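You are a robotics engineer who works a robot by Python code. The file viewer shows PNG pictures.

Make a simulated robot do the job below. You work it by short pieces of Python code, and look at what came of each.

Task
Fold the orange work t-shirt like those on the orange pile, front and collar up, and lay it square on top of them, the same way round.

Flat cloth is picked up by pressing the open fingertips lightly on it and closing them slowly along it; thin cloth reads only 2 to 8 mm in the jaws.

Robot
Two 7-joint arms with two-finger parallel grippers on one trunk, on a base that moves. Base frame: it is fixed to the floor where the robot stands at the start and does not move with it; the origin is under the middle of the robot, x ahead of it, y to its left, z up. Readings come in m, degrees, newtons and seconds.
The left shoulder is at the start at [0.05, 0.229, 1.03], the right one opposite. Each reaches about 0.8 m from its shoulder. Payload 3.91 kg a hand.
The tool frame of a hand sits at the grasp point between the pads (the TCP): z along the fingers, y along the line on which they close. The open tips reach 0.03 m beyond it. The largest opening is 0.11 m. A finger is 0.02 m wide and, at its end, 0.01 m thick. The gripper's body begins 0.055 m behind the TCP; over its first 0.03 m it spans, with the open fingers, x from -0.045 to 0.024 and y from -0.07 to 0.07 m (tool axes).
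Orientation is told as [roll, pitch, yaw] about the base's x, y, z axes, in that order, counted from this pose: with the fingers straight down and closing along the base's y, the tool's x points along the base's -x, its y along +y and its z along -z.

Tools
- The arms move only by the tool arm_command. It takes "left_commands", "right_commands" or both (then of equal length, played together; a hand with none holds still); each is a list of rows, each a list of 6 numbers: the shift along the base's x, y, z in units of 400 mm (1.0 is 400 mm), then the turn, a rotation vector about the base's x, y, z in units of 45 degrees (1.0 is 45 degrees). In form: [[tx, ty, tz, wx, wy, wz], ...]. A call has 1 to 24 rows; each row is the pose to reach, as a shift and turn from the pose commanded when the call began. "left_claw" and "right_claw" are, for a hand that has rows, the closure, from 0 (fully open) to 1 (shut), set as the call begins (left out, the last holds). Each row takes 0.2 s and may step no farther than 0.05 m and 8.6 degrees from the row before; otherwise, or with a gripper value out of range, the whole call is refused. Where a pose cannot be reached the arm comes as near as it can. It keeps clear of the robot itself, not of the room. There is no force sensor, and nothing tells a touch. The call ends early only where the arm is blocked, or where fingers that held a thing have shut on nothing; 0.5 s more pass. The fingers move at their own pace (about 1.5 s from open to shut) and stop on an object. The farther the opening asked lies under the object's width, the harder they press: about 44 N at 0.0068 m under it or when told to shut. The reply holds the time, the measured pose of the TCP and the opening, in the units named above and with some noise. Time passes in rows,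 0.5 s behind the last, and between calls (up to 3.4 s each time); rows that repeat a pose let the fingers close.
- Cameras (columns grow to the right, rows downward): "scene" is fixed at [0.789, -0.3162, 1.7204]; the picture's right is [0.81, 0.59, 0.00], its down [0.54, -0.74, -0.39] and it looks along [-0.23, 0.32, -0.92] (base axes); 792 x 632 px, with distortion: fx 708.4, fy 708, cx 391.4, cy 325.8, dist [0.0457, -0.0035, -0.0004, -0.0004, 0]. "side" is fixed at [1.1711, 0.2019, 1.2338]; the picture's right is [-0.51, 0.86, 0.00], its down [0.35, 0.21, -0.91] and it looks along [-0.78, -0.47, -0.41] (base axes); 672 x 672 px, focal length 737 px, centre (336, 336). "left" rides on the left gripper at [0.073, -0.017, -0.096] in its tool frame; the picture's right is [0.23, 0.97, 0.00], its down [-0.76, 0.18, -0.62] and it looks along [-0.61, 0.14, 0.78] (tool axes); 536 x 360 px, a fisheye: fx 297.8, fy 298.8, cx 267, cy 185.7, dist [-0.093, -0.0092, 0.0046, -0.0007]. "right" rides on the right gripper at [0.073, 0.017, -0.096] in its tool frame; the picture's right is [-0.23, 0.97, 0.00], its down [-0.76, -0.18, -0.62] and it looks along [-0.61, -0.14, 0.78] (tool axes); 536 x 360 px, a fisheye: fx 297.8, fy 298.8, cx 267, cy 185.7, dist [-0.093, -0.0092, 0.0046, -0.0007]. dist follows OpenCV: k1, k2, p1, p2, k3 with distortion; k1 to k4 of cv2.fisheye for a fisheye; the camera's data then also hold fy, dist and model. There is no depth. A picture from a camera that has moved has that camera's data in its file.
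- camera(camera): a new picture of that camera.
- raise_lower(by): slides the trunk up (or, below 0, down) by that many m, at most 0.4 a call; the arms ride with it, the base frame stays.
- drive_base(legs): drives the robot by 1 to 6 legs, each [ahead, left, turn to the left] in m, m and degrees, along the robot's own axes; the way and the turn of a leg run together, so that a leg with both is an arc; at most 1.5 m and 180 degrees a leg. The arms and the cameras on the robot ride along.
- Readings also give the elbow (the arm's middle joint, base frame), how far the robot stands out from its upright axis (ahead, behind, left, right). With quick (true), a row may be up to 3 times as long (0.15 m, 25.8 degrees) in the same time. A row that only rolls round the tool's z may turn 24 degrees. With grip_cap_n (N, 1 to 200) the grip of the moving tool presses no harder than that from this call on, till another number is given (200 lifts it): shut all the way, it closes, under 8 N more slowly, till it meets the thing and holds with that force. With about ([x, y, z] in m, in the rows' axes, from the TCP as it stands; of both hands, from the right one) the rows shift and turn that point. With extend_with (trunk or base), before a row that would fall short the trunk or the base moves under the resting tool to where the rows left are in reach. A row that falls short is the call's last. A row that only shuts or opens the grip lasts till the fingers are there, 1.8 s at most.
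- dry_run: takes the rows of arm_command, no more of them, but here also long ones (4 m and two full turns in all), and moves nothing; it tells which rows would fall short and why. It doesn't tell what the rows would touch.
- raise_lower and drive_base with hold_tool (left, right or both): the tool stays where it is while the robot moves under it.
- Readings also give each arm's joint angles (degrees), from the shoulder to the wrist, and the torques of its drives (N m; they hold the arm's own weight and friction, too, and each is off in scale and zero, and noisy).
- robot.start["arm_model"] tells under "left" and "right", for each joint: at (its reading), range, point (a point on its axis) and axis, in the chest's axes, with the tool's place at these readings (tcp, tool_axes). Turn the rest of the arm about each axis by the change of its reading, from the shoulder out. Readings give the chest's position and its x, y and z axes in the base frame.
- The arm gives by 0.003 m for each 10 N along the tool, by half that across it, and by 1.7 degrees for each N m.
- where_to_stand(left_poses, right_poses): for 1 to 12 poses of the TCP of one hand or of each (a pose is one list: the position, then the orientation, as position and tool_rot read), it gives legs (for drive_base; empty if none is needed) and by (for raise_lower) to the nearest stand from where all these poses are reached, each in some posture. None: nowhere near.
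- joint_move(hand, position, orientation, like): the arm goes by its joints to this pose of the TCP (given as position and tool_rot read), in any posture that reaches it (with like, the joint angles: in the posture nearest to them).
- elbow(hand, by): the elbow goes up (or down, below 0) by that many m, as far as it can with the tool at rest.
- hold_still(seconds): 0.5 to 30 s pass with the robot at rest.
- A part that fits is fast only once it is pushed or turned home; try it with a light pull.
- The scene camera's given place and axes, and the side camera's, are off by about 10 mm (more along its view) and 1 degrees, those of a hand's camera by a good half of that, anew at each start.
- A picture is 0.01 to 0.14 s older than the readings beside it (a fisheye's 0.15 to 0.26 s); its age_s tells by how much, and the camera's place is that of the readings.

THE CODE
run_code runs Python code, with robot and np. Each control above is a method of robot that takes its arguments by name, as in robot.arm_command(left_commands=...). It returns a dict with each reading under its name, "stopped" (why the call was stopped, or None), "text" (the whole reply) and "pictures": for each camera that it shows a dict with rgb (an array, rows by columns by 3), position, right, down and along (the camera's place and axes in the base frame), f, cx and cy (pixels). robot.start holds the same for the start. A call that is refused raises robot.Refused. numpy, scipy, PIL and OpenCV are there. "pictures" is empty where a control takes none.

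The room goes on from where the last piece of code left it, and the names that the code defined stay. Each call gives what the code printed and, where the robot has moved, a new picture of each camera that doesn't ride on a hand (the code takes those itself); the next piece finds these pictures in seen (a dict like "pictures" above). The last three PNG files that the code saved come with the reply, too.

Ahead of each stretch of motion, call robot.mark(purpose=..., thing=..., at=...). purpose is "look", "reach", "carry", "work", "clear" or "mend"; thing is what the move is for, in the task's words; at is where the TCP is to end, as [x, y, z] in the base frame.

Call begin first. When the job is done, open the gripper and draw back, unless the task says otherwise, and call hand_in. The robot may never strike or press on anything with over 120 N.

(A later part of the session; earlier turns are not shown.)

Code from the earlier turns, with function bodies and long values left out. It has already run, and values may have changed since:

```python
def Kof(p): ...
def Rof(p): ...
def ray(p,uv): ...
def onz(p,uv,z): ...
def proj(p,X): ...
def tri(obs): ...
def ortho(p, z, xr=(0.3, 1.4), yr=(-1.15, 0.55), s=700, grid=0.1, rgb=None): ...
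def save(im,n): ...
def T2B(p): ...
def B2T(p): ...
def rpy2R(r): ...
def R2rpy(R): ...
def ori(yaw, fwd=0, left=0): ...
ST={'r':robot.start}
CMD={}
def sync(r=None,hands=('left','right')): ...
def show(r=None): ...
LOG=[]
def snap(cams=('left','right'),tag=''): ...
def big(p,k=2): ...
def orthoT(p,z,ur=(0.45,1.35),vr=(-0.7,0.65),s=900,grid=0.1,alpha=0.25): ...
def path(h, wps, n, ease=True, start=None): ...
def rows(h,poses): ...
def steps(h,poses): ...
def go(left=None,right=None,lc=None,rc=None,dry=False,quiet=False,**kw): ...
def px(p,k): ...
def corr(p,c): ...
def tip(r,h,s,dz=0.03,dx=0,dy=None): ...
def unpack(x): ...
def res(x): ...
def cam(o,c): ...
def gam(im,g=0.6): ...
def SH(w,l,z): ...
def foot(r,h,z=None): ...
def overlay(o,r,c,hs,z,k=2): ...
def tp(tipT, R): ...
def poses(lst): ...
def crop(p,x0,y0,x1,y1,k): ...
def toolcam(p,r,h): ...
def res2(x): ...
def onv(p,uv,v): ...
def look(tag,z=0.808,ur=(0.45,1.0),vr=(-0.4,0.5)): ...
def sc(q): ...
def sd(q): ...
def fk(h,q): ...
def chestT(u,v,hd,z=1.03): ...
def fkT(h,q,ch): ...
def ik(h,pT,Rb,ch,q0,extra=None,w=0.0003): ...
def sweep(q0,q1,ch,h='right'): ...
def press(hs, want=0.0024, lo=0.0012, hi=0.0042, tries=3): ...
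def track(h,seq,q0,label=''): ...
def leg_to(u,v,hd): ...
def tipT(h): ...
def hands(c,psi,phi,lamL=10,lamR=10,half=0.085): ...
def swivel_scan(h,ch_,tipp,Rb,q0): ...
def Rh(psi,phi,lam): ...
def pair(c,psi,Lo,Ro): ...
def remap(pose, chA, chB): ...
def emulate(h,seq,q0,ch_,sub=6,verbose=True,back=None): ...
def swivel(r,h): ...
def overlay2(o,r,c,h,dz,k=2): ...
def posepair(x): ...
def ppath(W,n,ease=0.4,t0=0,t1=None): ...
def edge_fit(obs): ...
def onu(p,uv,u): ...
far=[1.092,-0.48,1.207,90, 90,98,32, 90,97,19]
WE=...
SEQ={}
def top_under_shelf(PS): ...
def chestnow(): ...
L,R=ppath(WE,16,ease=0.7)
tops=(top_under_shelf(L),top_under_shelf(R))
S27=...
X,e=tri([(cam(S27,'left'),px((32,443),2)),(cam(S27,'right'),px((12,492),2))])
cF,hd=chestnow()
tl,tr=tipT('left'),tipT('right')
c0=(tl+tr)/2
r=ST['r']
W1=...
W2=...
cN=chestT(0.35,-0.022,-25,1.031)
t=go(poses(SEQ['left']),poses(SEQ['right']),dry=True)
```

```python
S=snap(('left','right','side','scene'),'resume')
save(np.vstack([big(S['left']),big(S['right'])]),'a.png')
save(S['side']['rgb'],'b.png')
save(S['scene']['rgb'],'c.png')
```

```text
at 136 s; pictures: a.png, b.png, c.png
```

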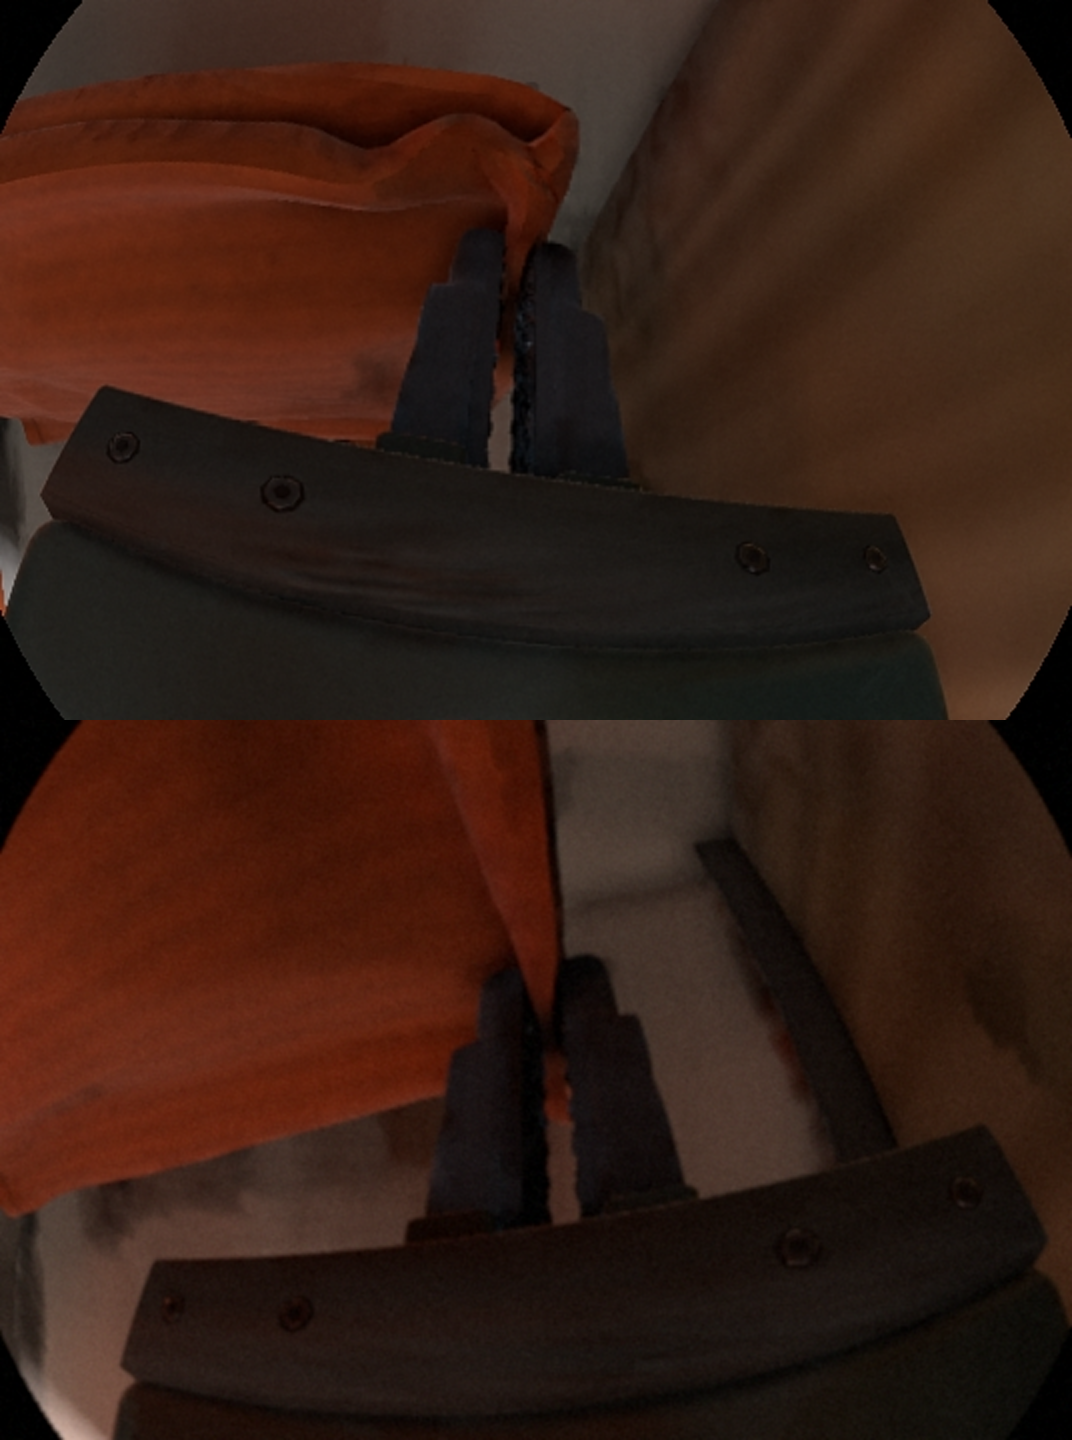

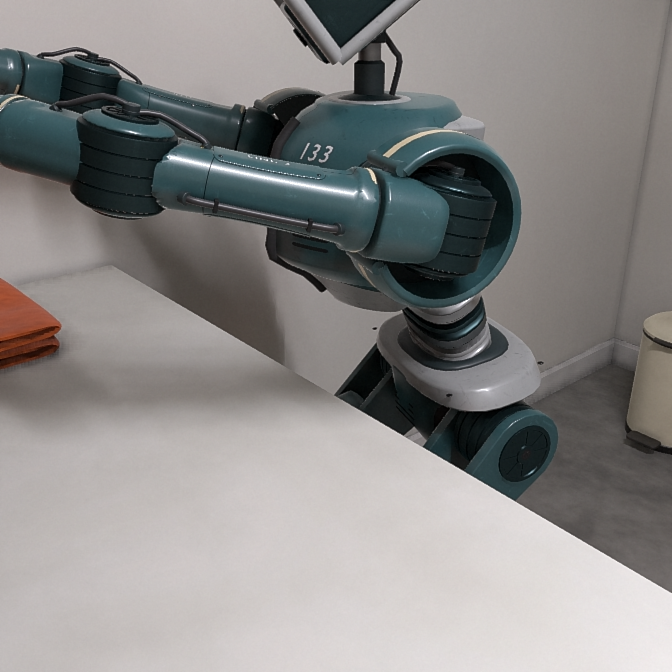

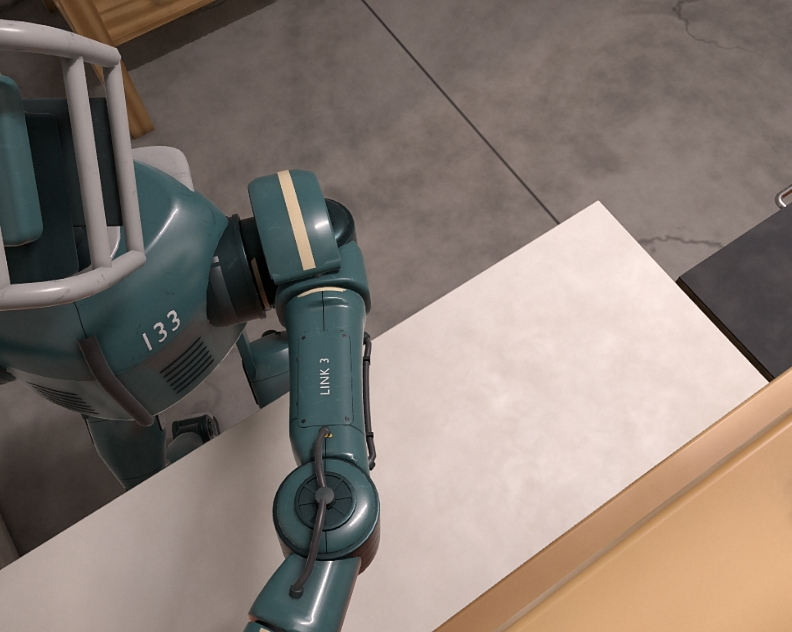

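```python
L,R=ppath(W1,6)
robot.mark(purpose='carry',thing='folded orange work t-shirt onto the orange pile',at=[float(x) for x in R[-1][0]])
r=go(L,R)
S=snap(('left','right','side'),'lay1')
save(np.vstack([gam(big(S['left'])),gam(big(S['right']))]),'a.png')
save(S['side']['rgb'],'b.png')
```

```text
t 137.3 stopped None base [0.3155, -0.2117, -38.1] T [ 0.3689 -0.091 ] chest [0.3151, -0.2112, 1.0301] out [0.78, 0.3, 0.3, 0.46]
left T [ 1.0038 -0.3794  1.1128] rpyT [  85.9   -2.2 -119.9] gap 0.0055 elbT [0.7758 0.0058 1.08  ] 
   q [98.9, 1.9, -85.1, 64.1, 17.6, -52.6, -11.7] tau [16.92, 0.91, 6.02, -0.51, -0.76, 0.11, -0.08] 
   err [-0.0003 -0.0004  0.0005]
right T [ 1.0017 -0.5547  1.118 ] rpyT [  81.9   -2.8 -108.6] gap 0.0063 elbT [ 0.5335 -0.5594  1.1001] 
   q [105.9, 35.6, -95.6, 70.4, -145.7, 38.9, -26.2] tau [18.13, 0.01, 6.03, -1.28, -0.45, -0.07, -0.04] 
   err [-0.0002 -0.0005 -0.0004]
at 139 s; pictures: scene, side, a.png, b.png
```

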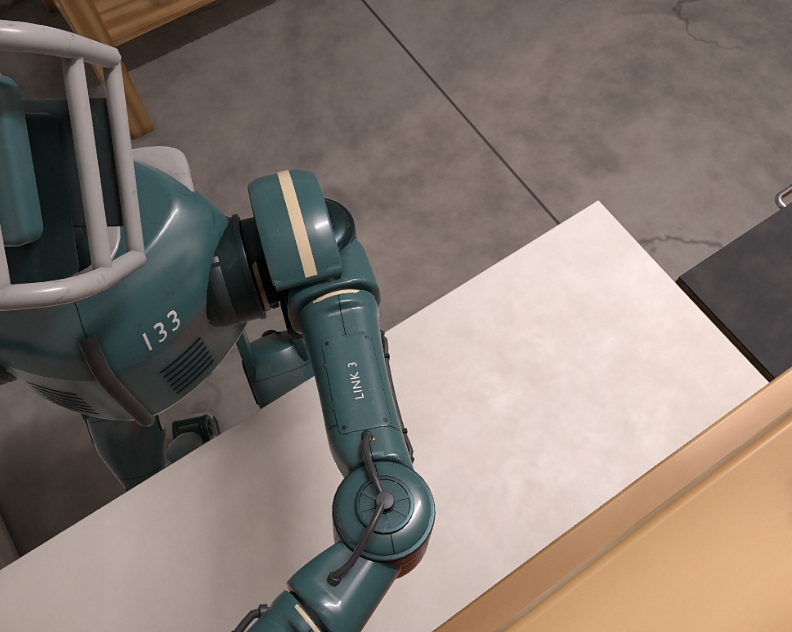

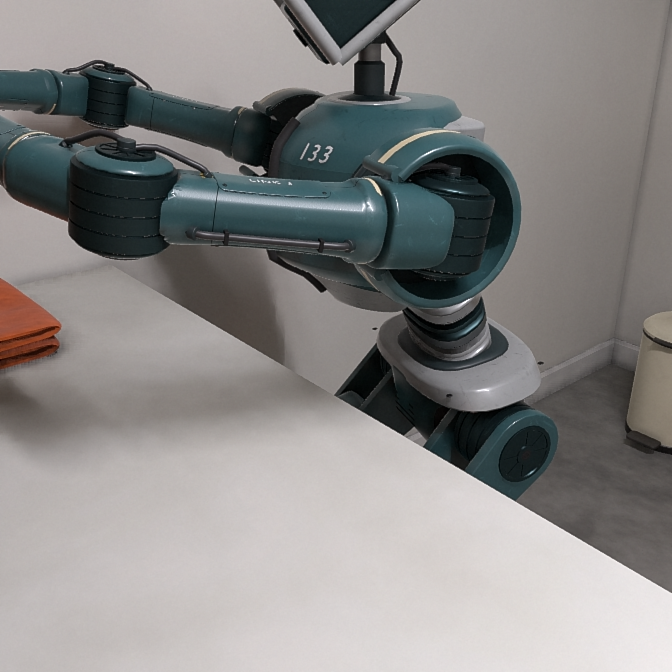

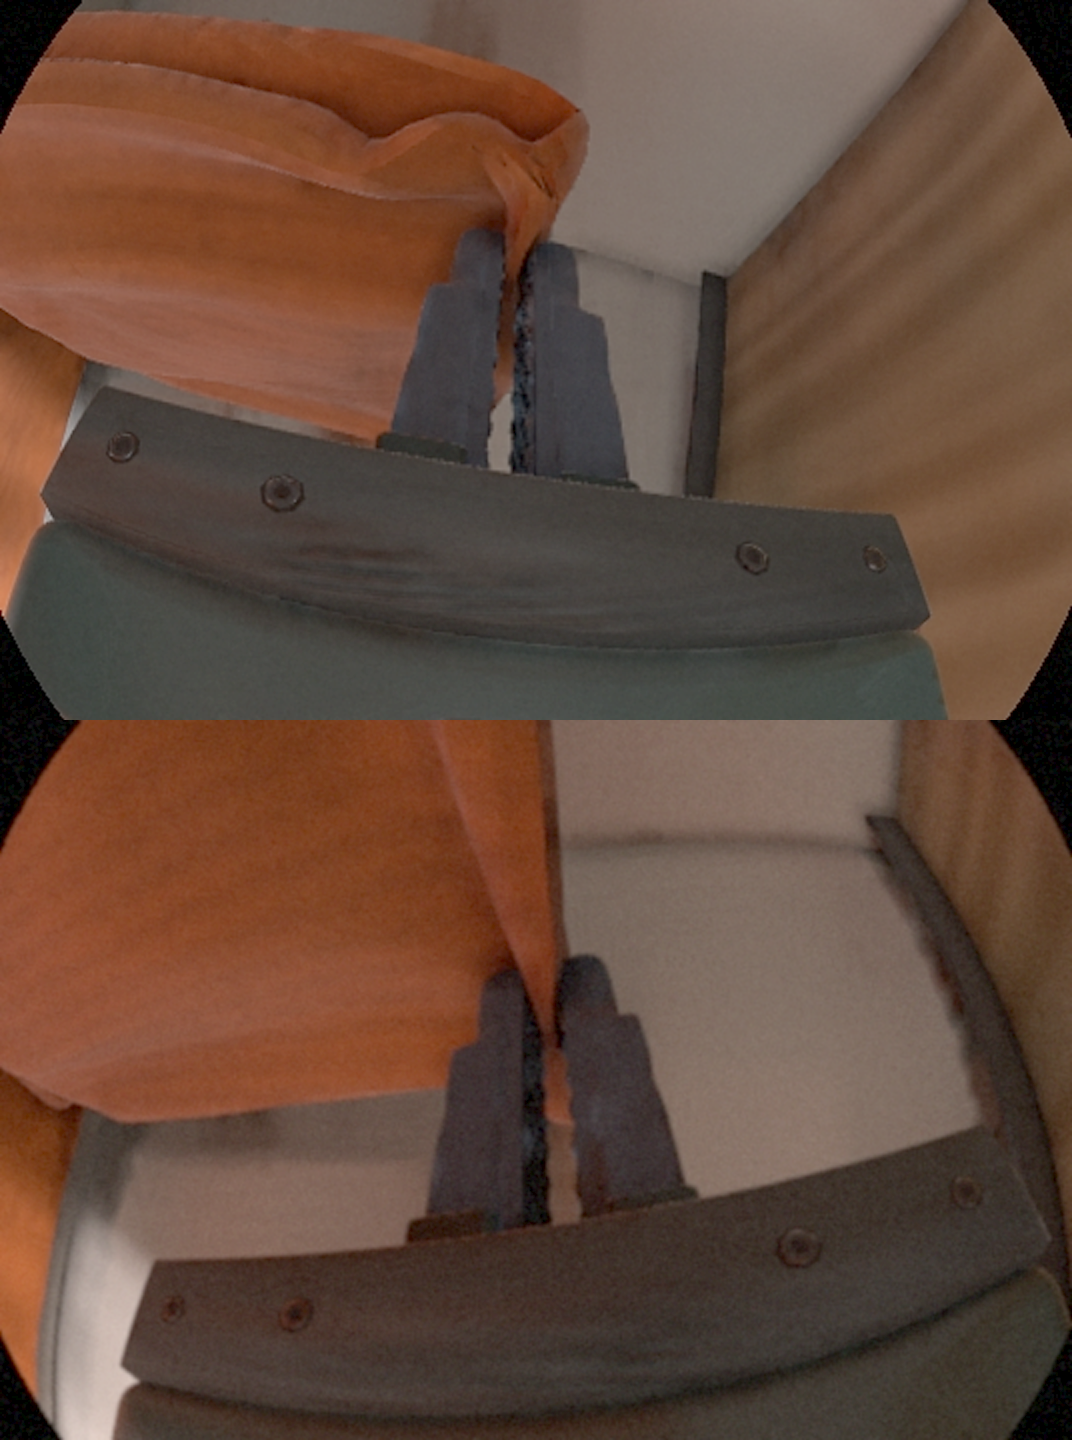

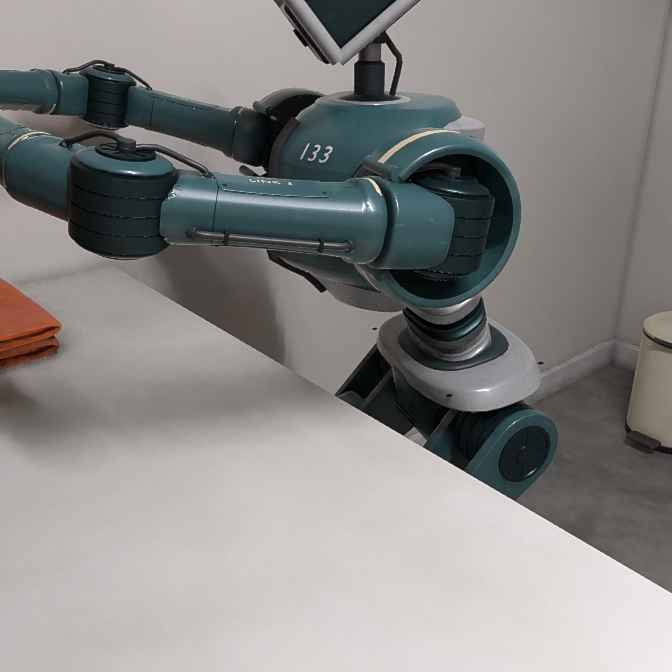

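```python
r=ST['r']; ch0,hd0=chestnow(); print(ch0[0],hd0)
PL,PR=ppath(W2,10,ease=0)
for (u,v,hd) in [(0.35,-0.022,-25),(0.35,-0.012,-25),(0.35,-0.005,-26)]:
    print('=====',u,v,hd)
    ch1=chestT(u,v,hd)
    for h,P in (('left',PL),('right',PR)):
        q0=r[h+'_joint angles']; cur=(B2T(CMD[h][0]),CMD[h][1])
        # base move seen from old chest
        seq=[];bk=[]
        for s in (0.33,0.66,1):
            chs=chestT(ch0[0][0]+(u-ch0[0][0])*s,ch0[0][1]+(v-ch0[0][1])*s,hd0+(hd-hd0)*s)
            seq.append(remap(cur,chs,ch0)); bk.append(chs)
        for p,Rm in P[1::2]:
            seq.append(remap((B2T(p),Rm),ch1,ch0)); bk.append(ch1)
        emulate(h,seq,q0,ch0,back=bk)
```

```text
[ 0.3683 -0.0907  1.0301] -18.250872824466896
===== 0.35 -0.022 -25
left 0 [ 99.   0. -85.  59.  18. -51. -12.] err 0.0 elb [0.769 0.004 1.08 ] wr [ 0.84  -0.284  1.127]
left 1 [ 99.  -2. -85.  53.  18. -50. -13.] err 0.0 elb [0.761 0.002 1.079] wr [ 0.84  -0.284  1.127]
left 2 [ 99.  -4. -86.  47.  18. -48. -14.] err 0.0 elb [ 0.75  -0.001  1.079] wr [ 0.84  -0.284  1.127]
left 3 [ 96.  -3. -85.  60.  21. -63.  -9.] err 0.0 elb [0.756 0.004 1.065] wr [ 0.786 -0.292  1.105]
left 4 [ 93.  -3. -83.  68.  26. -74.  -4.] err 0.0 elb [ 0.755 -0.     1.047] wr [ 0.738 -0.298  1.085]
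left 5 [ 89.  -6. -81.  73.  31. -82.   1.] err 0.0 elb [ 0.748 -0.012  1.026] wr [ 0.697 -0.305  1.068]
left 6 [ 84.  -9. -79.  75.  36. -88.   6.] err 0.0 elb [ 0.735 -0.027  1.003] wr [ 0.664 -0.315  1.052]
left 7 [ 79. -13. -78.  77.  40. -93.  12.] err 0.0 elb [ 0.721 -0.04   0.98 ] wr [ 0.625 -0.319  1.037]
right 0 [ 106.   31.  -96.   62. -141.   34.  -31.] err 0.0 elb [ 0.529 -0.527  1.102] wr [ 0.825 -0.492  1.147]
right 1 [ 105.   25.  -97.   52. -134.   28.  -38.] err 0.0 elb [ 0.527 -0.49   1.102] wr [ 0.825 -0.492  1.146]
right 2 [ 104.   18.  -97.   38. -119.   22.  -54.] err 0.0 elb [ 0.532 -0.444  1.098] wr [ 0.825 -0.492  1.146]
right 3 [ 105.   32. -100.   61. -123.   31.  -48.] err 0.0 elb [ 0.477 -0.496  1.098] wr [ 0.776 -0.496  1.126]
right 4 [ 107.   41. -103.   76. -120.   40.  -51.] err 0.0 elb [ 0.435 -0.522  1.096] wr [ 0.735 -0.496  1.107]
right 5 [ 108.   48. -106.   86. -115.   47.  -55.] err 0.0 elb [ 0.401 -0.537  1.092] wr [ 0.699 -0.497  1.087]
right 6 [ 108.   54. -109.   94. -110.   54.  -60.] err 0.0 elb [ 0.371 -0.548  1.087] wr [ 0.667 -0.501  1.067]
right 7 [ 109.   61. -112.  102. -108.   61.  -64.] err 0.0 elb [ 0.335 -0.555  1.079] wr [ 0.629 -0.503  1.049]
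===== 0.35 -0.012 -25
left 0 [ 99.  -1. -85.  58.  18. -51. -12.] err 0.0 elb [0.768 0.004 1.08 ] wr [ 0.84  -0.284  1.127]
left 1 [ 99.  -3. -85.  51.  18. -49. -13.] err 0.0 elb [0.757 0.001 1.079] wr [ 0.84  -0.284  1.127]
left 2 [ 99.  -7. -86.  42.  18. -46. -14.] err 0.0 elb [ 0.742 -0.004  1.079] wr [ 0.84  -0.284  1.127]
left 3 [ 96.  -5. -85.  56.  21. -61.  -9.] err 0.0 elb [0.749 0.003 1.065] wr [ 0.786 -0.292  1.105]
left 4 [ 93.  -6. -83.  65.  26. -73.  -4.] err 0.0 elb [ 0.749 -0.     1.047] wr [ 0.738 -0.298  1.085]
left 5 [ 89.  -8. -81.  70.  31. -81.   1.] err 0.0 elb [ 0.742 -0.011  1.027] wr [ 0.697 -0.305  1.068]
left 6 [ 84. -11. -79.  71.  36. -87.   5.] err 0.0 elb [ 0.729 -0.025  1.004] wr [ 0.664 -0.315  1.052]
left 7 [ 80. -15. -77.  74.  40. -92.  11.] err 0.0 elb [ 0.714 -0.037  0.981] wr [ 0.625 -0.319  1.037]
right 0 [ 106.   31.  -96.   61. -140.   33.  -32.] err 0.0 elb [ 0.529 -0.524  1.102] wr [ 0.825 -0.492  1.146]
right 1 [ 105.   25.  -97.   50. -132.   27.  -40.] err 0.0 elb [ 0.527 -0.483  1.102] wr [ 0.825 -0.492  1.146]
right 2 [ 103.   17.  -96.   34. -114.   21.  -60.] err 0.0 elb [ 0.534 -0.432  1.096] wr [ 0.825 -0.492  1.146]
right 3 [ 105.   32.  -99.   59. -121.   30.  -52.] err 0.0 elb [ 0.478 -0.486  1.096] wr [ 0.776 -0.496  1.126]
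right 4 [ 106.   41. -102.   74. -118.   39.  -53.] err 0.0 elb [ 0.435 -0.512  1.094] wr [ 0.735 -0.496  1.107]
right 5 [ 107.   48. -106.   84. -114.   47.  -57.] err 0.0 elb [ 0.4   -0.528  1.09 ] wr [ 0.699 -0.497  1.087]
right 6 [ 108.   54. -108.   92. -109.   54.  -62.] err 0.0 elb [ 0.369 -0.538  1.085] wr [ 0.667 -0.501  1.067]
right 7 [ 109.   61. -111.  100. -107.   60.  -66.] err 0.0 elb [ 0.333 -0.546  1.077] wr [ 0.629 -0.503  1.049]
===== 0.35 -0.005 -26
left 0 [ 99.  -0. -85.  58.  18. -51. -12.] err 0.0 elb [0.768 0.004 1.08 ] wr [ 0.84  -0.284  1.127]
left 1 [ 99.  -3. -85.  50.  18. -49. -13.] err 0.0 elb [0.758 0.001 1.079] wr [ 0.84  -0.284  1.127]
left 2 [ 99.  -7. -86.  41.  18. -46. -14.] err 0.0 elb [ 0.742 -0.004  1.079] wr [ 0.84  -0.284  1.127]
left 3 [ 96.  -5. -85.  55.  21. -62.  -9.] err 0.0 elb [0.749 0.003 1.065] wr [ 0.786 -0.292  1.105]
left 4 [ 93.  -6. -83.  64.  25. -73.  -4.] err 0.0 elb [ 0.749 -0.     1.047] wr [ 0.738 -0.298  1.085]
left 5 [ 89.  -8. -81.  69.  30. -81.   1.] err 0.0 elb [ 0.741 -0.011  1.027] wr [ 0.697 -0.305  1.068]
left 6 [ 84. -12. -79.  70.  36. -87.   5.] err 0.0 elb [ 0.728 -0.025  1.004] wr [ 0.664 -0.315  1.052]
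left 7 [ 80. -15. -77.  73.  40. -91.  11.] err 0.0 elb [ 0.714 -0.037  0.982] wr [ 0.625 -0.319  1.037]
right 0 [ 105.   30.  -96.   60. -140.   33.  -32.] err 0.0 elb [ 0.529 -0.52   1.102] wr [ 0.825 -0.492  1.146]
right 1 [ 105.   24.  -98.   48. -130.   26.  -42.] err 0.0 elb [ 0.528 -0.475  1.101] wr [ 0.825 -0.492  1.146]
right 2 [ 102.   14.  -93.   28. -107.   20.  -71.] err 0.0 elb [ 0.54  -0.413  1.092] wr [ 0.824 -0.492  1.146]
right 3 [ 104.   30.  -98.   56. -118.   30.  -55.] err 0.0 elb [ 0.478 -0.475  1.093] wr [ 0.776 -0.496  1.126]
right 4 [ 105.   39. -101.   71. -117.   38.  -56.] err 0.0 elb [ 0.435 -0.503  1.091] wr [ 0.735 -0.496  1.107]
right 5 [ 106.   47. -104.   82. -113.   46.  -59.] err 0.0 elb [ 0.399 -0.52   1.087] wr [ 0.699 -0.497  1.087]
right 6 [ 106.   53. -107.   90. -108.   53.  -64.] err 0.0 elb [ 0.368 -0.53   1.082] wr [ 0.667 -0.501  1.067]
right 7 [ 107.   60. -110.   98. -106.   60.  -68.] err 0.0 elb [ 0.332 -0.538  1.075] wr [ 0.629 -0.503  1.049]
at 139 s; pictures: none, as the robot has not moved
```

```python
leg=leg_to(0.35,-0.015,-25); print(leg)
r=robot.drive_base(legs=[leg],hold_tool='both'); ST['r']=r
show(); print(r['text'][:400]); sync()
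print(tipT('left'),tipT('right'))
S=snap(('left','right'),'lay2')
save(np.vstack([gam(big(S['left'])),gam(big(S['right']))]),'a.png')
```

```text
[-0.04551169703146447, 0.06381535420853499, -6.899999999999999]
t 140.9 stopped None base [0.3222, -0.1288, -45.1] T [ 0.3468 -0.0108] chest [0.3246, -0.1327, 1.0302] out [0.85, 0.3, 0.3, 0.36]
left T [ 1.0043 -0.3792  1.1122] rpyT [  85.9   -2.3 -120.1] gap 0.0055 elbT [ 0.7448 -0.0024  1.0769] 
   q [98.5, -5.7, -84.8, 43.8, 17.2, -46.8, -14.2] tau [17.67, 1.68, 4.44, 0.35, -0.69, 0.18, -0.05] 
   err [ 0.0001 -0.0002 -0.0001]
right T [ 1.0017 -0.5536  1.1185] rpyT [  81.4   -2.8 -109. ] gap 0.0063 elbT [ 0.5343 -0.4322  1.0969] 
   q [103.3, 17.0, -96.6, 34.6, -114.9, 21.1, -58.5] tau [20.59, 0.34, 3.34, -1.22, -0.23, -0.54, 0.09] 
   err [-0.0002  0.0007  0.0001]
time_s: 140.9
left_position: [0.814, -0.6998, 1.1122]
left_tool_rot: [85.9, -2.3, -140.1]
left_finger_gap: 0.0055
left_joint angles: [98.5, -5.7, -84.8, 43.8, 17.2, -46.8, -14.2]
left_joint torques: [17.67, 1.68, 4.44, 0.35, -0.69, 0.18, -0.05]
left_elbow: [0.6991, -0.257, 1.0769]
right_position: [0.752, -0.8628, 1.1185]
right_tool_rot: [81.4, -2.8, -129.0]
right_finger_gap: 0.0063
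right_joint ang
[ 1.0301 -0.3943  1.1101] [ 1.0297 -0.5634  1.114 ]
at 141 s; pictures: scene, side, a.png
```

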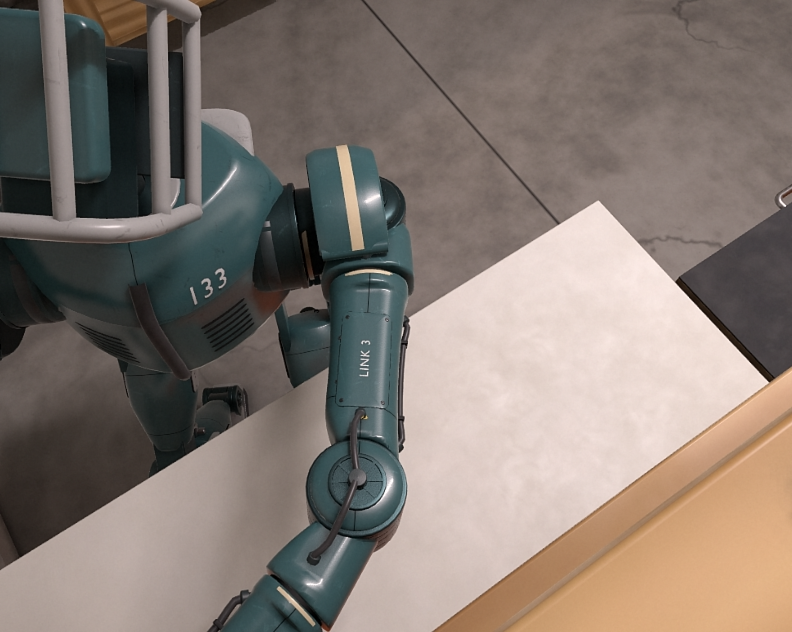

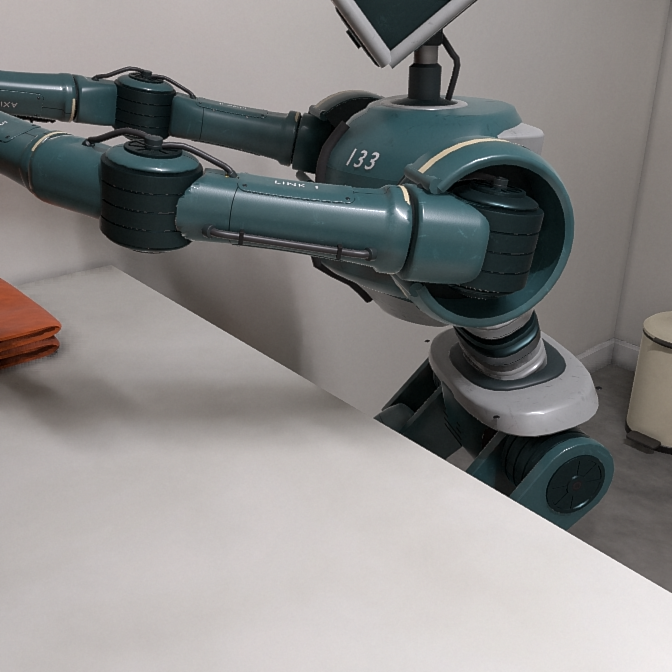

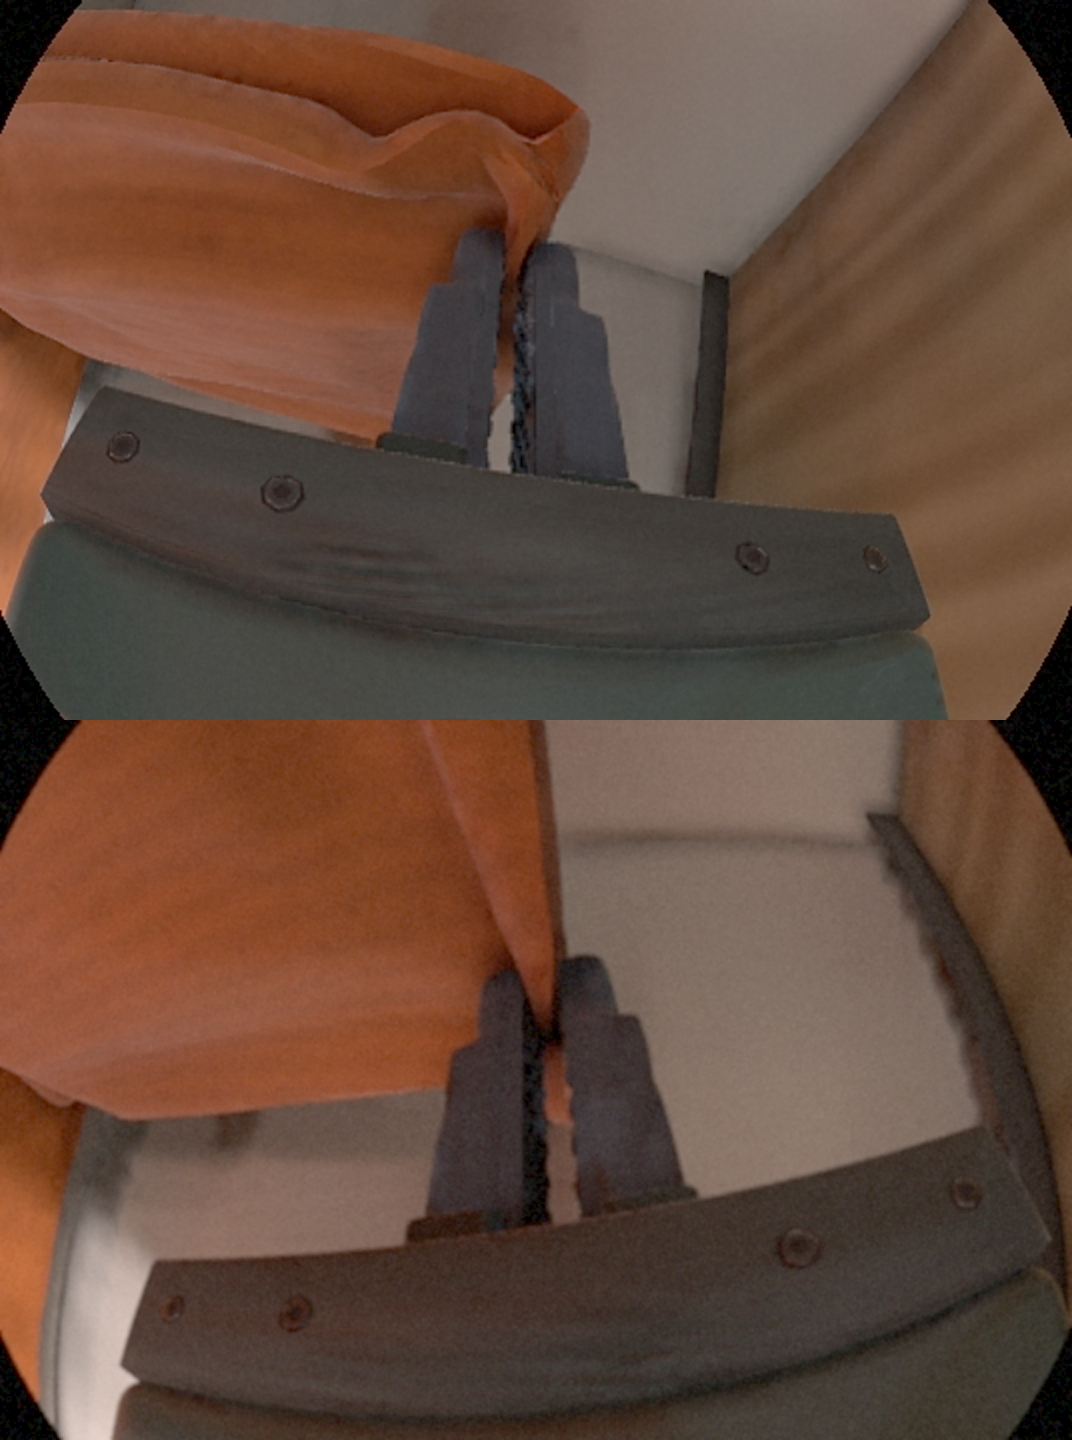

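```python
L,R=ppath(W2,11,t0=0,t1=2.4)
t=go(L,R,dry=True)
if 'every row is in reach' in t:
    robot.mark(purpose='carry',thing='folded orange work t-shirt onto the orange pile',at=[float(x) for x in R[-1][0]])
    r=go(L,R)
    print(tipT('left'),tipT('right'))
    S=snap(('left','right','side'),'lay3')
    save(np.vstack([gam(big(S['left'])),gam(big(S['right']))]),'a.png')
    save(np.hstack([gam(orthoT(cam(S,c),0.842,ur=(0.65,1.2),vr=(-0.7,-0.25),s=1500,grid=0.05)) for c in ('left','right')]),'b.png')
```

```text
left max step (np.float64(0.02454718630809571), np.float64(3.482804005265725))
right max step (np.float64(0.024324690218281292), np.float64(3.4842783961819808))
every row is in reach
t 144.7 stopped None base [0.3222, -0.1288, -45.1] T [ 0.3468 -0.0108] chest [0.3243, -0.1327, 1.0306] out [0.7, 0.3, 0.3, 0.51]
left T [ 0.8375 -0.3816  0.9674] rpyT [  56.7  -13.8 -109.5] gap 0.0047 elbT [ 0.743  -0.0116  1.0221] 
   q [87.7, -7.4, -79.6, 70.9, 28.9, -82.1, 0.0] tau [15.08, 0.18, 6.06, 1.02, -0.66, -0.02, 0.01] 
   err [-0.0014  0.0003  0.0007]
right T [ 0.8387 -0.555   0.9734] rpyT [  52.1  -11.2 -104.1] gap 0.006 elbT [ 0.4001 -0.5291  1.093 ] 
   q [107.5, 47.6, -106.0, 84.6, -114.6, 46.4, -55.9] tau [15.65, -1.97, 6.18, -1.34, -0.35, -0.32, -0.01] 
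   err [-0.0004 -0.0002  0.0006]
[ 0.8612 -0.394   0.9507] [ 0.8612 -0.564   0.9547]
at 145 s; pictures: scene, side, a.png, b.png
```

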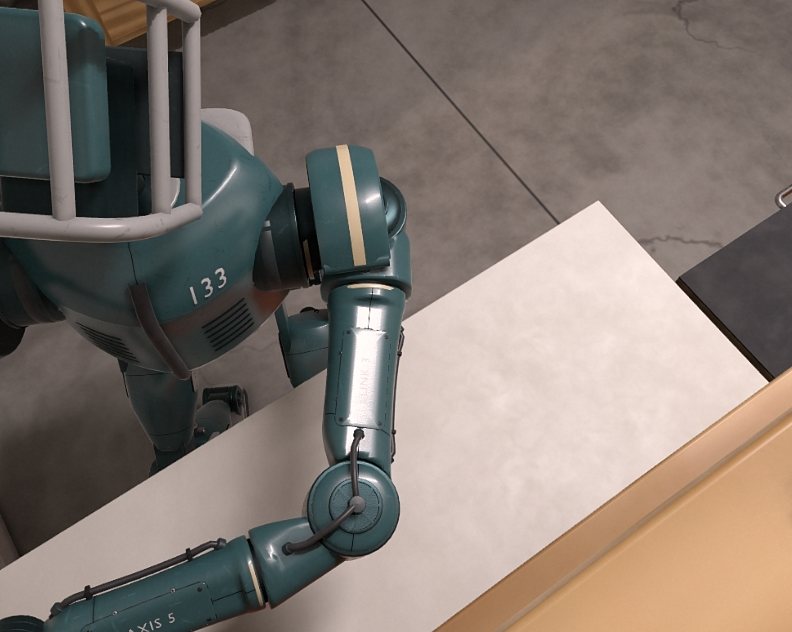

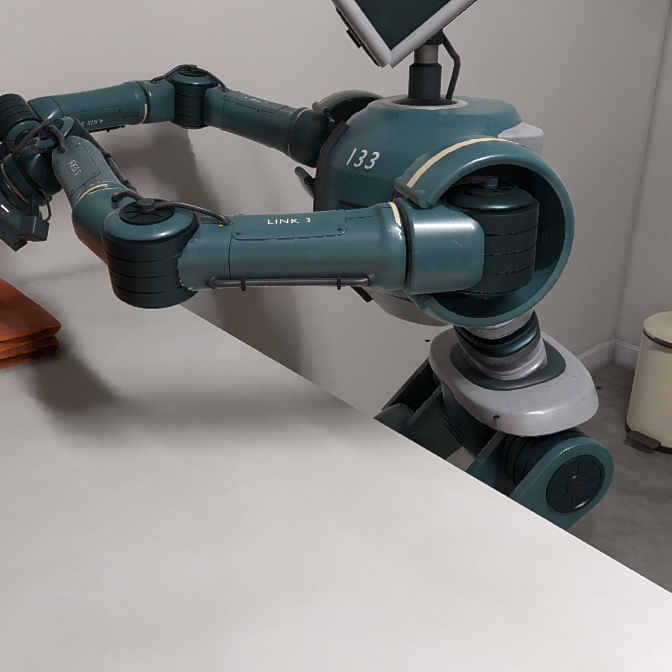

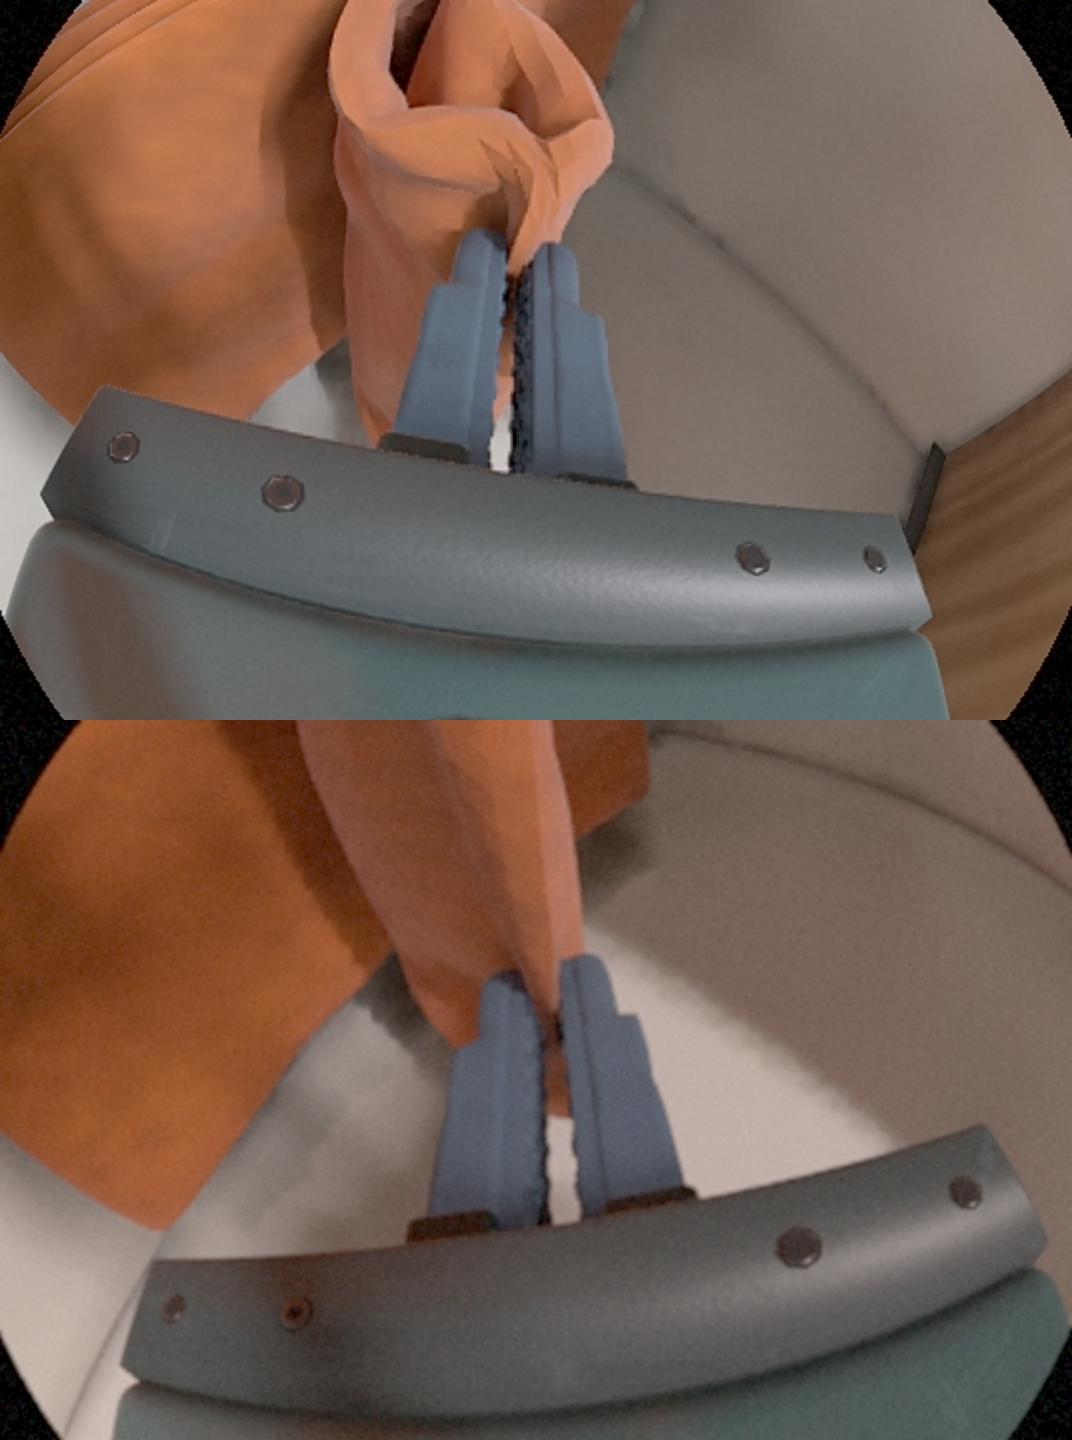

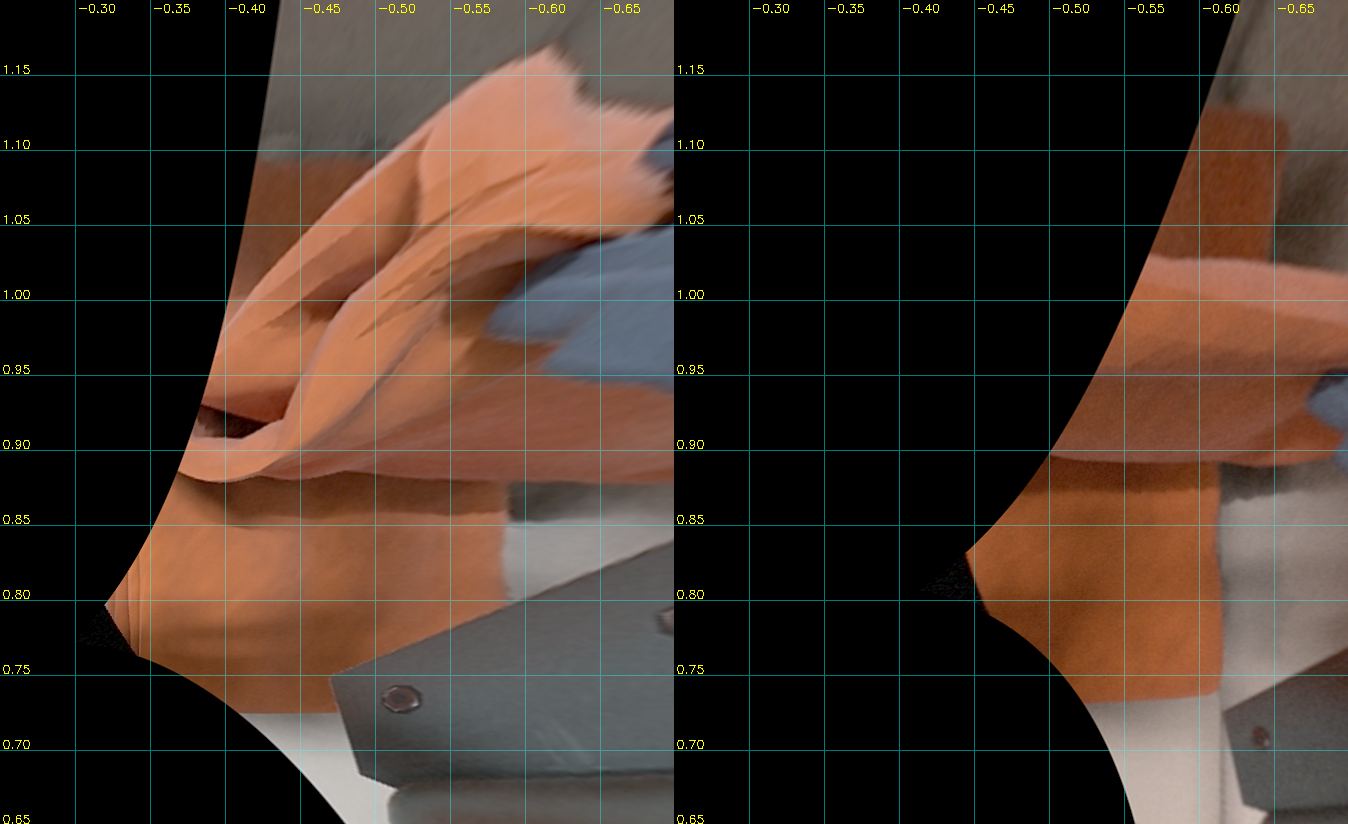

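```python
for c in ('left','right'):
    p=cam(S,c); print(c,B2T(p['position']),B2T(p['along']))
save(np.hstack([gam(crop(S['left'],140,0,380,240,3)),gam(crop(S['right'],140,0,380,240,3))]),'a.png')
pl,pr=cam(S,'left'),cam(S,'right')
def edge(p,pts):
    for z in (0.82,0.83,0.84,0.85):
        print(z,[B2T(onz(p,[px(q,2)],z)[0])[:2].round(3).tolist() for q in pts])
print('left cam: pile right edge, near edge, left edge'); edge(pl,[(345,340),(300,374),(252,415),(75,420),(30,380),(60,70),(20,120)])
print('right cam: pile right edge, corner, near edge'); edge(pr,[(392,955-720),(310,1030-720),(230,1140-720),(165,1229-720),(80,1187-720),(10,1140-720)])
print('right cam: shirt right edge/corner'); edge(pr,[(580,840-720),(645,795-720),(648,760-720),(645,725-720)])
```

```text
left [ 0.7814 -0.276   0.9925] [ 0.4596 -0.8743 -0.1554]
right [ 0.7964 -0.4642  1.023 ] [ 0.3505 -0.8127 -0.4655]
left cam: pile right edge, near edge, left edge
0.82 [[0.891, -0.639], [0.85, -0.635], [0.806, -0.635], [0.72, -0.501], [0.718, -0.456], [0.788, -0.346], [0.769, -0.352]]
0.83 [[0.885, -0.618], [0.846, -0.614], [0.804, -0.614], [0.723, -0.488], [0.722, -0.445], [0.787, -0.342], [0.77, -0.348]]
0.84 [[0.879, -0.597], [0.842, -0.594], [0.803, -0.593], [0.727, -0.475], [0.725, -0.435], [0.787, -0.338], [0.771, -0.343]]
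0.85 [[0.872, -0.576], [0.838, -0.573], [0.802, -0.572], [0.731, -0.462], [0.729, -0.424], [0.787, -0.334], [0.771, -0.339]]
right cam: pile right edge, corner, near edge
0.82 [[0.901, -0.633], [0.847, -0.627], [0.787, -0.631], [0.734, -0.63], [0.727, -0.578], [0.723, -0.537]]
0.83 [[0.896, -0.624], [0.845, -0.619], [0.787, -0.623], [0.737, -0.622], [0.73, -0.573], [0.727, -0.533]]
0.84 [[0.891, -0.616], [0.842, -0.611], [0.788, -0.615], [0.74, -0.614], [0.734, -0.567], [0.731, -0.529]]
0.85 [[0.886, -0.608], [0.84, -0.603], [0.788, -0.606], [0.743, -0.605], [0.737, -0.561], [0.734, -0.526]]
right cam: shirt right edge/corner
0.82 [[1.059, -0.671], [1.153, -0.683], [1.166, -0.656], [1.17, -0.625]]
0.83 [[1.046, -0.661], [1.135, -0.672], [1.148, -0.647], [1.152, -0.617]]
0.84 [[1.033, -0.65], [1.118, -0.662], [1.13, -0.637], [1.133, -0.609]]
0.85 [[1.02, -0.64], [1.1, -0.651], [1.111, -0.628], [1.115, -0.602]]
at 145 s; pictures: a.png
```

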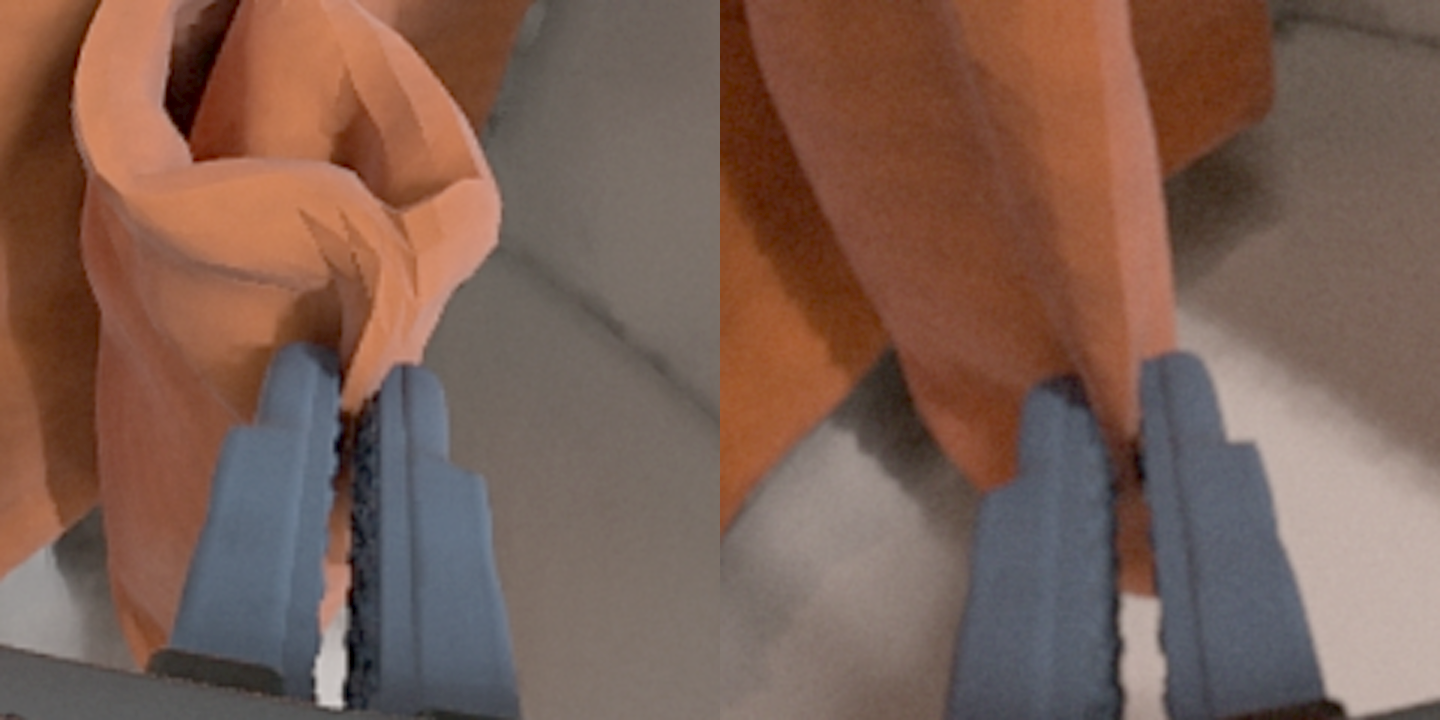

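```python
for i,(tag,r_,o) in enumerate(LOG):
    print(i,tag,r_['time_s'],list(o.keys()),B2T(r_['left_position']).round(3),B2T(r_['right_position']).round(3),r_['left_finger_gap'],r_['right_finger_gap'])
```

```text
0 start 0.0 ['scene', 'side', 'left', 'right'] [0.316 0.16  1.127] [ 0.448 -0.171  1.1  ] 0.11 0.11
1 after drive 2.3 ['left', 'right', 'scene', 'side'] [0.643 0.074 1.127] [ 0.655 -0.282  1.1  ] 0.11 0.11
2 look 4.1 ['left', 'right', 'scene', 'side'] [0.72 0.22 1.1 ] [ 0.76  -0.381  1.02 ] 0.11 0.11
3 pregrasp1 7.9 ['left', 'right', 'scene', 'side'] [0.564 0.187 0.862] [ 0.708 -0.261  0.861] 0.0418 0.0418
4 touch1 9.1 ['left', 'right', 'side'] [0.563 0.188 0.83 ] [ 0.711 -0.263  0.835] 0.0418 0.0415
5 pinch1 15.6 ['left', 'right', 'side'] [0.563 0.187 0.83 ] [ 0.712 -0.263  0.835] 0.004 0.0035
6 dragged 18.4 ['left', 'right', 'side', 'scene'] [0.465 0.205 0.839] [ 0.521 -0.265  0.846] 0.004 0.0035
7 fold1 22.0 ['left', 'right', 'side', 'scene'] [0.676 0.205 0.851] [ 0.621 -0.265  0.852] 0.0037 0.0035
8 rel1 26.9 ['left', 'right', 'side', 'scene'] [0.779 0.19  0.95 ] [ 0.781 -0.265  0.93 ] 0.0357 0.0365
9 rel1b 26.9 ['left', 'right', 'side', 'scene'] [0.779 0.19  0.95 ] [ 0.781 -0.265  0.93 ] 0.0357 0.0365
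10 sleeve pre 29.3 ['left', 'side'] [0.616 0.236 0.841] [ 0.781 -0.265  0.93 ] 0.0457 0.0365
11 sleeve lift 32.4 ['left', 'side'] [0.673 0.233 0.901] [ 0.781 -0.265  0.93 ] 0.003 0.0365
12 sleeve out 35.2 ['left', 'side', 'scene'] [0.77  0.23  0.846] [ 0.781 -0.265  0.93 ] 0.003 0.0365
13 rel sleeve 38.4 ['left', 'right', 'side', 'scene'] [0.87  0.241 0.93 ] [ 0.67 -0.25  1.  ] 0.036 0.0365
14 far pre 47.8 ['left', 'right'] [1.039 0.228 0.86 ] [ 0.927 -0.266  0.865] 0.03 0.0305
15 far pinch 55.0 ['left', 'right'] [1.039 0.226 0.828] [ 0.93  -0.266  0.836] 0.0035 0.0035
16 pre fold2 55.0 ['scene'] [1.039 0.226 0.828] [ 0.93  -0.266  0.836] 0.0035 0.0035
17 fold2 59.0 ['left', 'right', 'side', 'scene'] [0.69  0.227 0.857] [ 0.779 -0.267  0.851] 0.0035 0.0032
18 fold2 taut 60.1 ['left', 'right', 'side'] [0.672 0.224 0.85 ] [ 0.779 -0.266  0.848] 0.0035 0.0032
19 rel2 64.8 ['left', 'right', 'side', 'scene'] [0.695 0.119 0.959] [ 0.699 -0.25   0.96 ] 0.0405 0.0447
20 hem pre 70.1 ['left', 'right', 'side'] [ 0.778 -0.266  0.87 ] [ 0.586 -0.254  0.875] 0.0405 0.0398
21 hem pinch 76.8 ['left', 'right', 'side'] [ 0.781 -0.256  0.831] [ 0.586 -0.248  0.837] 0.0032 0.007
22 hem up 79.3 ['left', 'right', 'side'] [ 0.83  -0.092  1.001] [ 0.609 -0.092  1.008] 0.0032 0.007
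23 hem over 84.9 ['left', 'right', 'side', 'scene'] [0.837 0.3   0.872] [0.61  0.3   0.877] 0.0032 0.007
24 hem down 89.8 ['left', 'right', 'side', 'scene'] [0.835 0.336 0.85 ] [0.611 0.334 0.856] 0.0032 0.007
25 half folded 94.1 ['left', 'right', 'side', 'scene'] [0.807 0.193 0.953] [0.627 0.194 0.959] 0.0403 0.04
26 fold pre 96.1 ['left', 'right', 'side', 'scene'] [0.809 0.081 0.878] [0.638 0.082 0.884] 0.0362 0.036
27 fold pinch 99.5 ['left', 'right', 'side'] [0.805 0.089 0.833] [0.635 0.087 0.841] 0.0065 0.0077
28 lift1 105.6 ['left', 'right', 'side', 'scene'] [0.78  0.071 1.072] [ 0.641 -0.051  1.111] 0.0055 0.0065
29 lift2 115.9 ['left', 'right', 'side', 'scene'] [ 0.733 -0.033  1.213] [ 0.766 -0.21   1.238] 0.0055 0.0065
30 at pile 122.9 ['left', 'right', 'side', 'scene'] [ 0.769 -0.162  1.214] [ 0.786 -0.341  1.237] 0.0055 0.0065
31 under shelf 130.8 ['left', 'right'] [ 1.065 -0.385  1.196] [ 1.061 -0.561  1.203] 0.0055 0.0063
32 resume 130.8 ['left', 'right', 'side', 'scene'] [ 1.065 -0.385  1.196] [ 1.061 -0.561  1.203] 0.0055 0.0063
33 lay1 137.3 ['left', 'right', 'side'] [ 1.004 -0.379  1.113] [ 1.002 -0.555  1.118] 0.0055 0.0063
34 lay2 140.9 ['left', 'right'] [ 1.004 -0.379  1.112] [ 1.002 -0.554  1.118] 0.0055 0.0063
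35 lay3 144.7 ['left', 'right', 'side'] [ 0.838 -0.382  0.967] [ 0.839 -0.555  0.973] 0.0047 0.006
at 145 s; pictures: none, as the robot has not moved
```

```python
o=LOG[26][2]
save(np.hstack([gam(orthoT(cam(o,c),0.815,ur=(0.5,0.95),vr=(0.0,0.5),s=1300,grid=0.05)) for c in ('scene','side')]),'a.png')
o=LOG[25][2]
save(np.hstack([gam(orthoT(cam(o,c),0.815,ur=(0.5,0.95),vr=(0.0,0.5),s=1300,grid=0.05)) for c in ('left','right')]),'b.png')
o=LOG[29][2]
save(np.hstack([o['side']['rgb'][:632],o['scene']['rgb']]),'c.png')
```

```text
at 145 s; pictures: a.png, b.png, c.png
```

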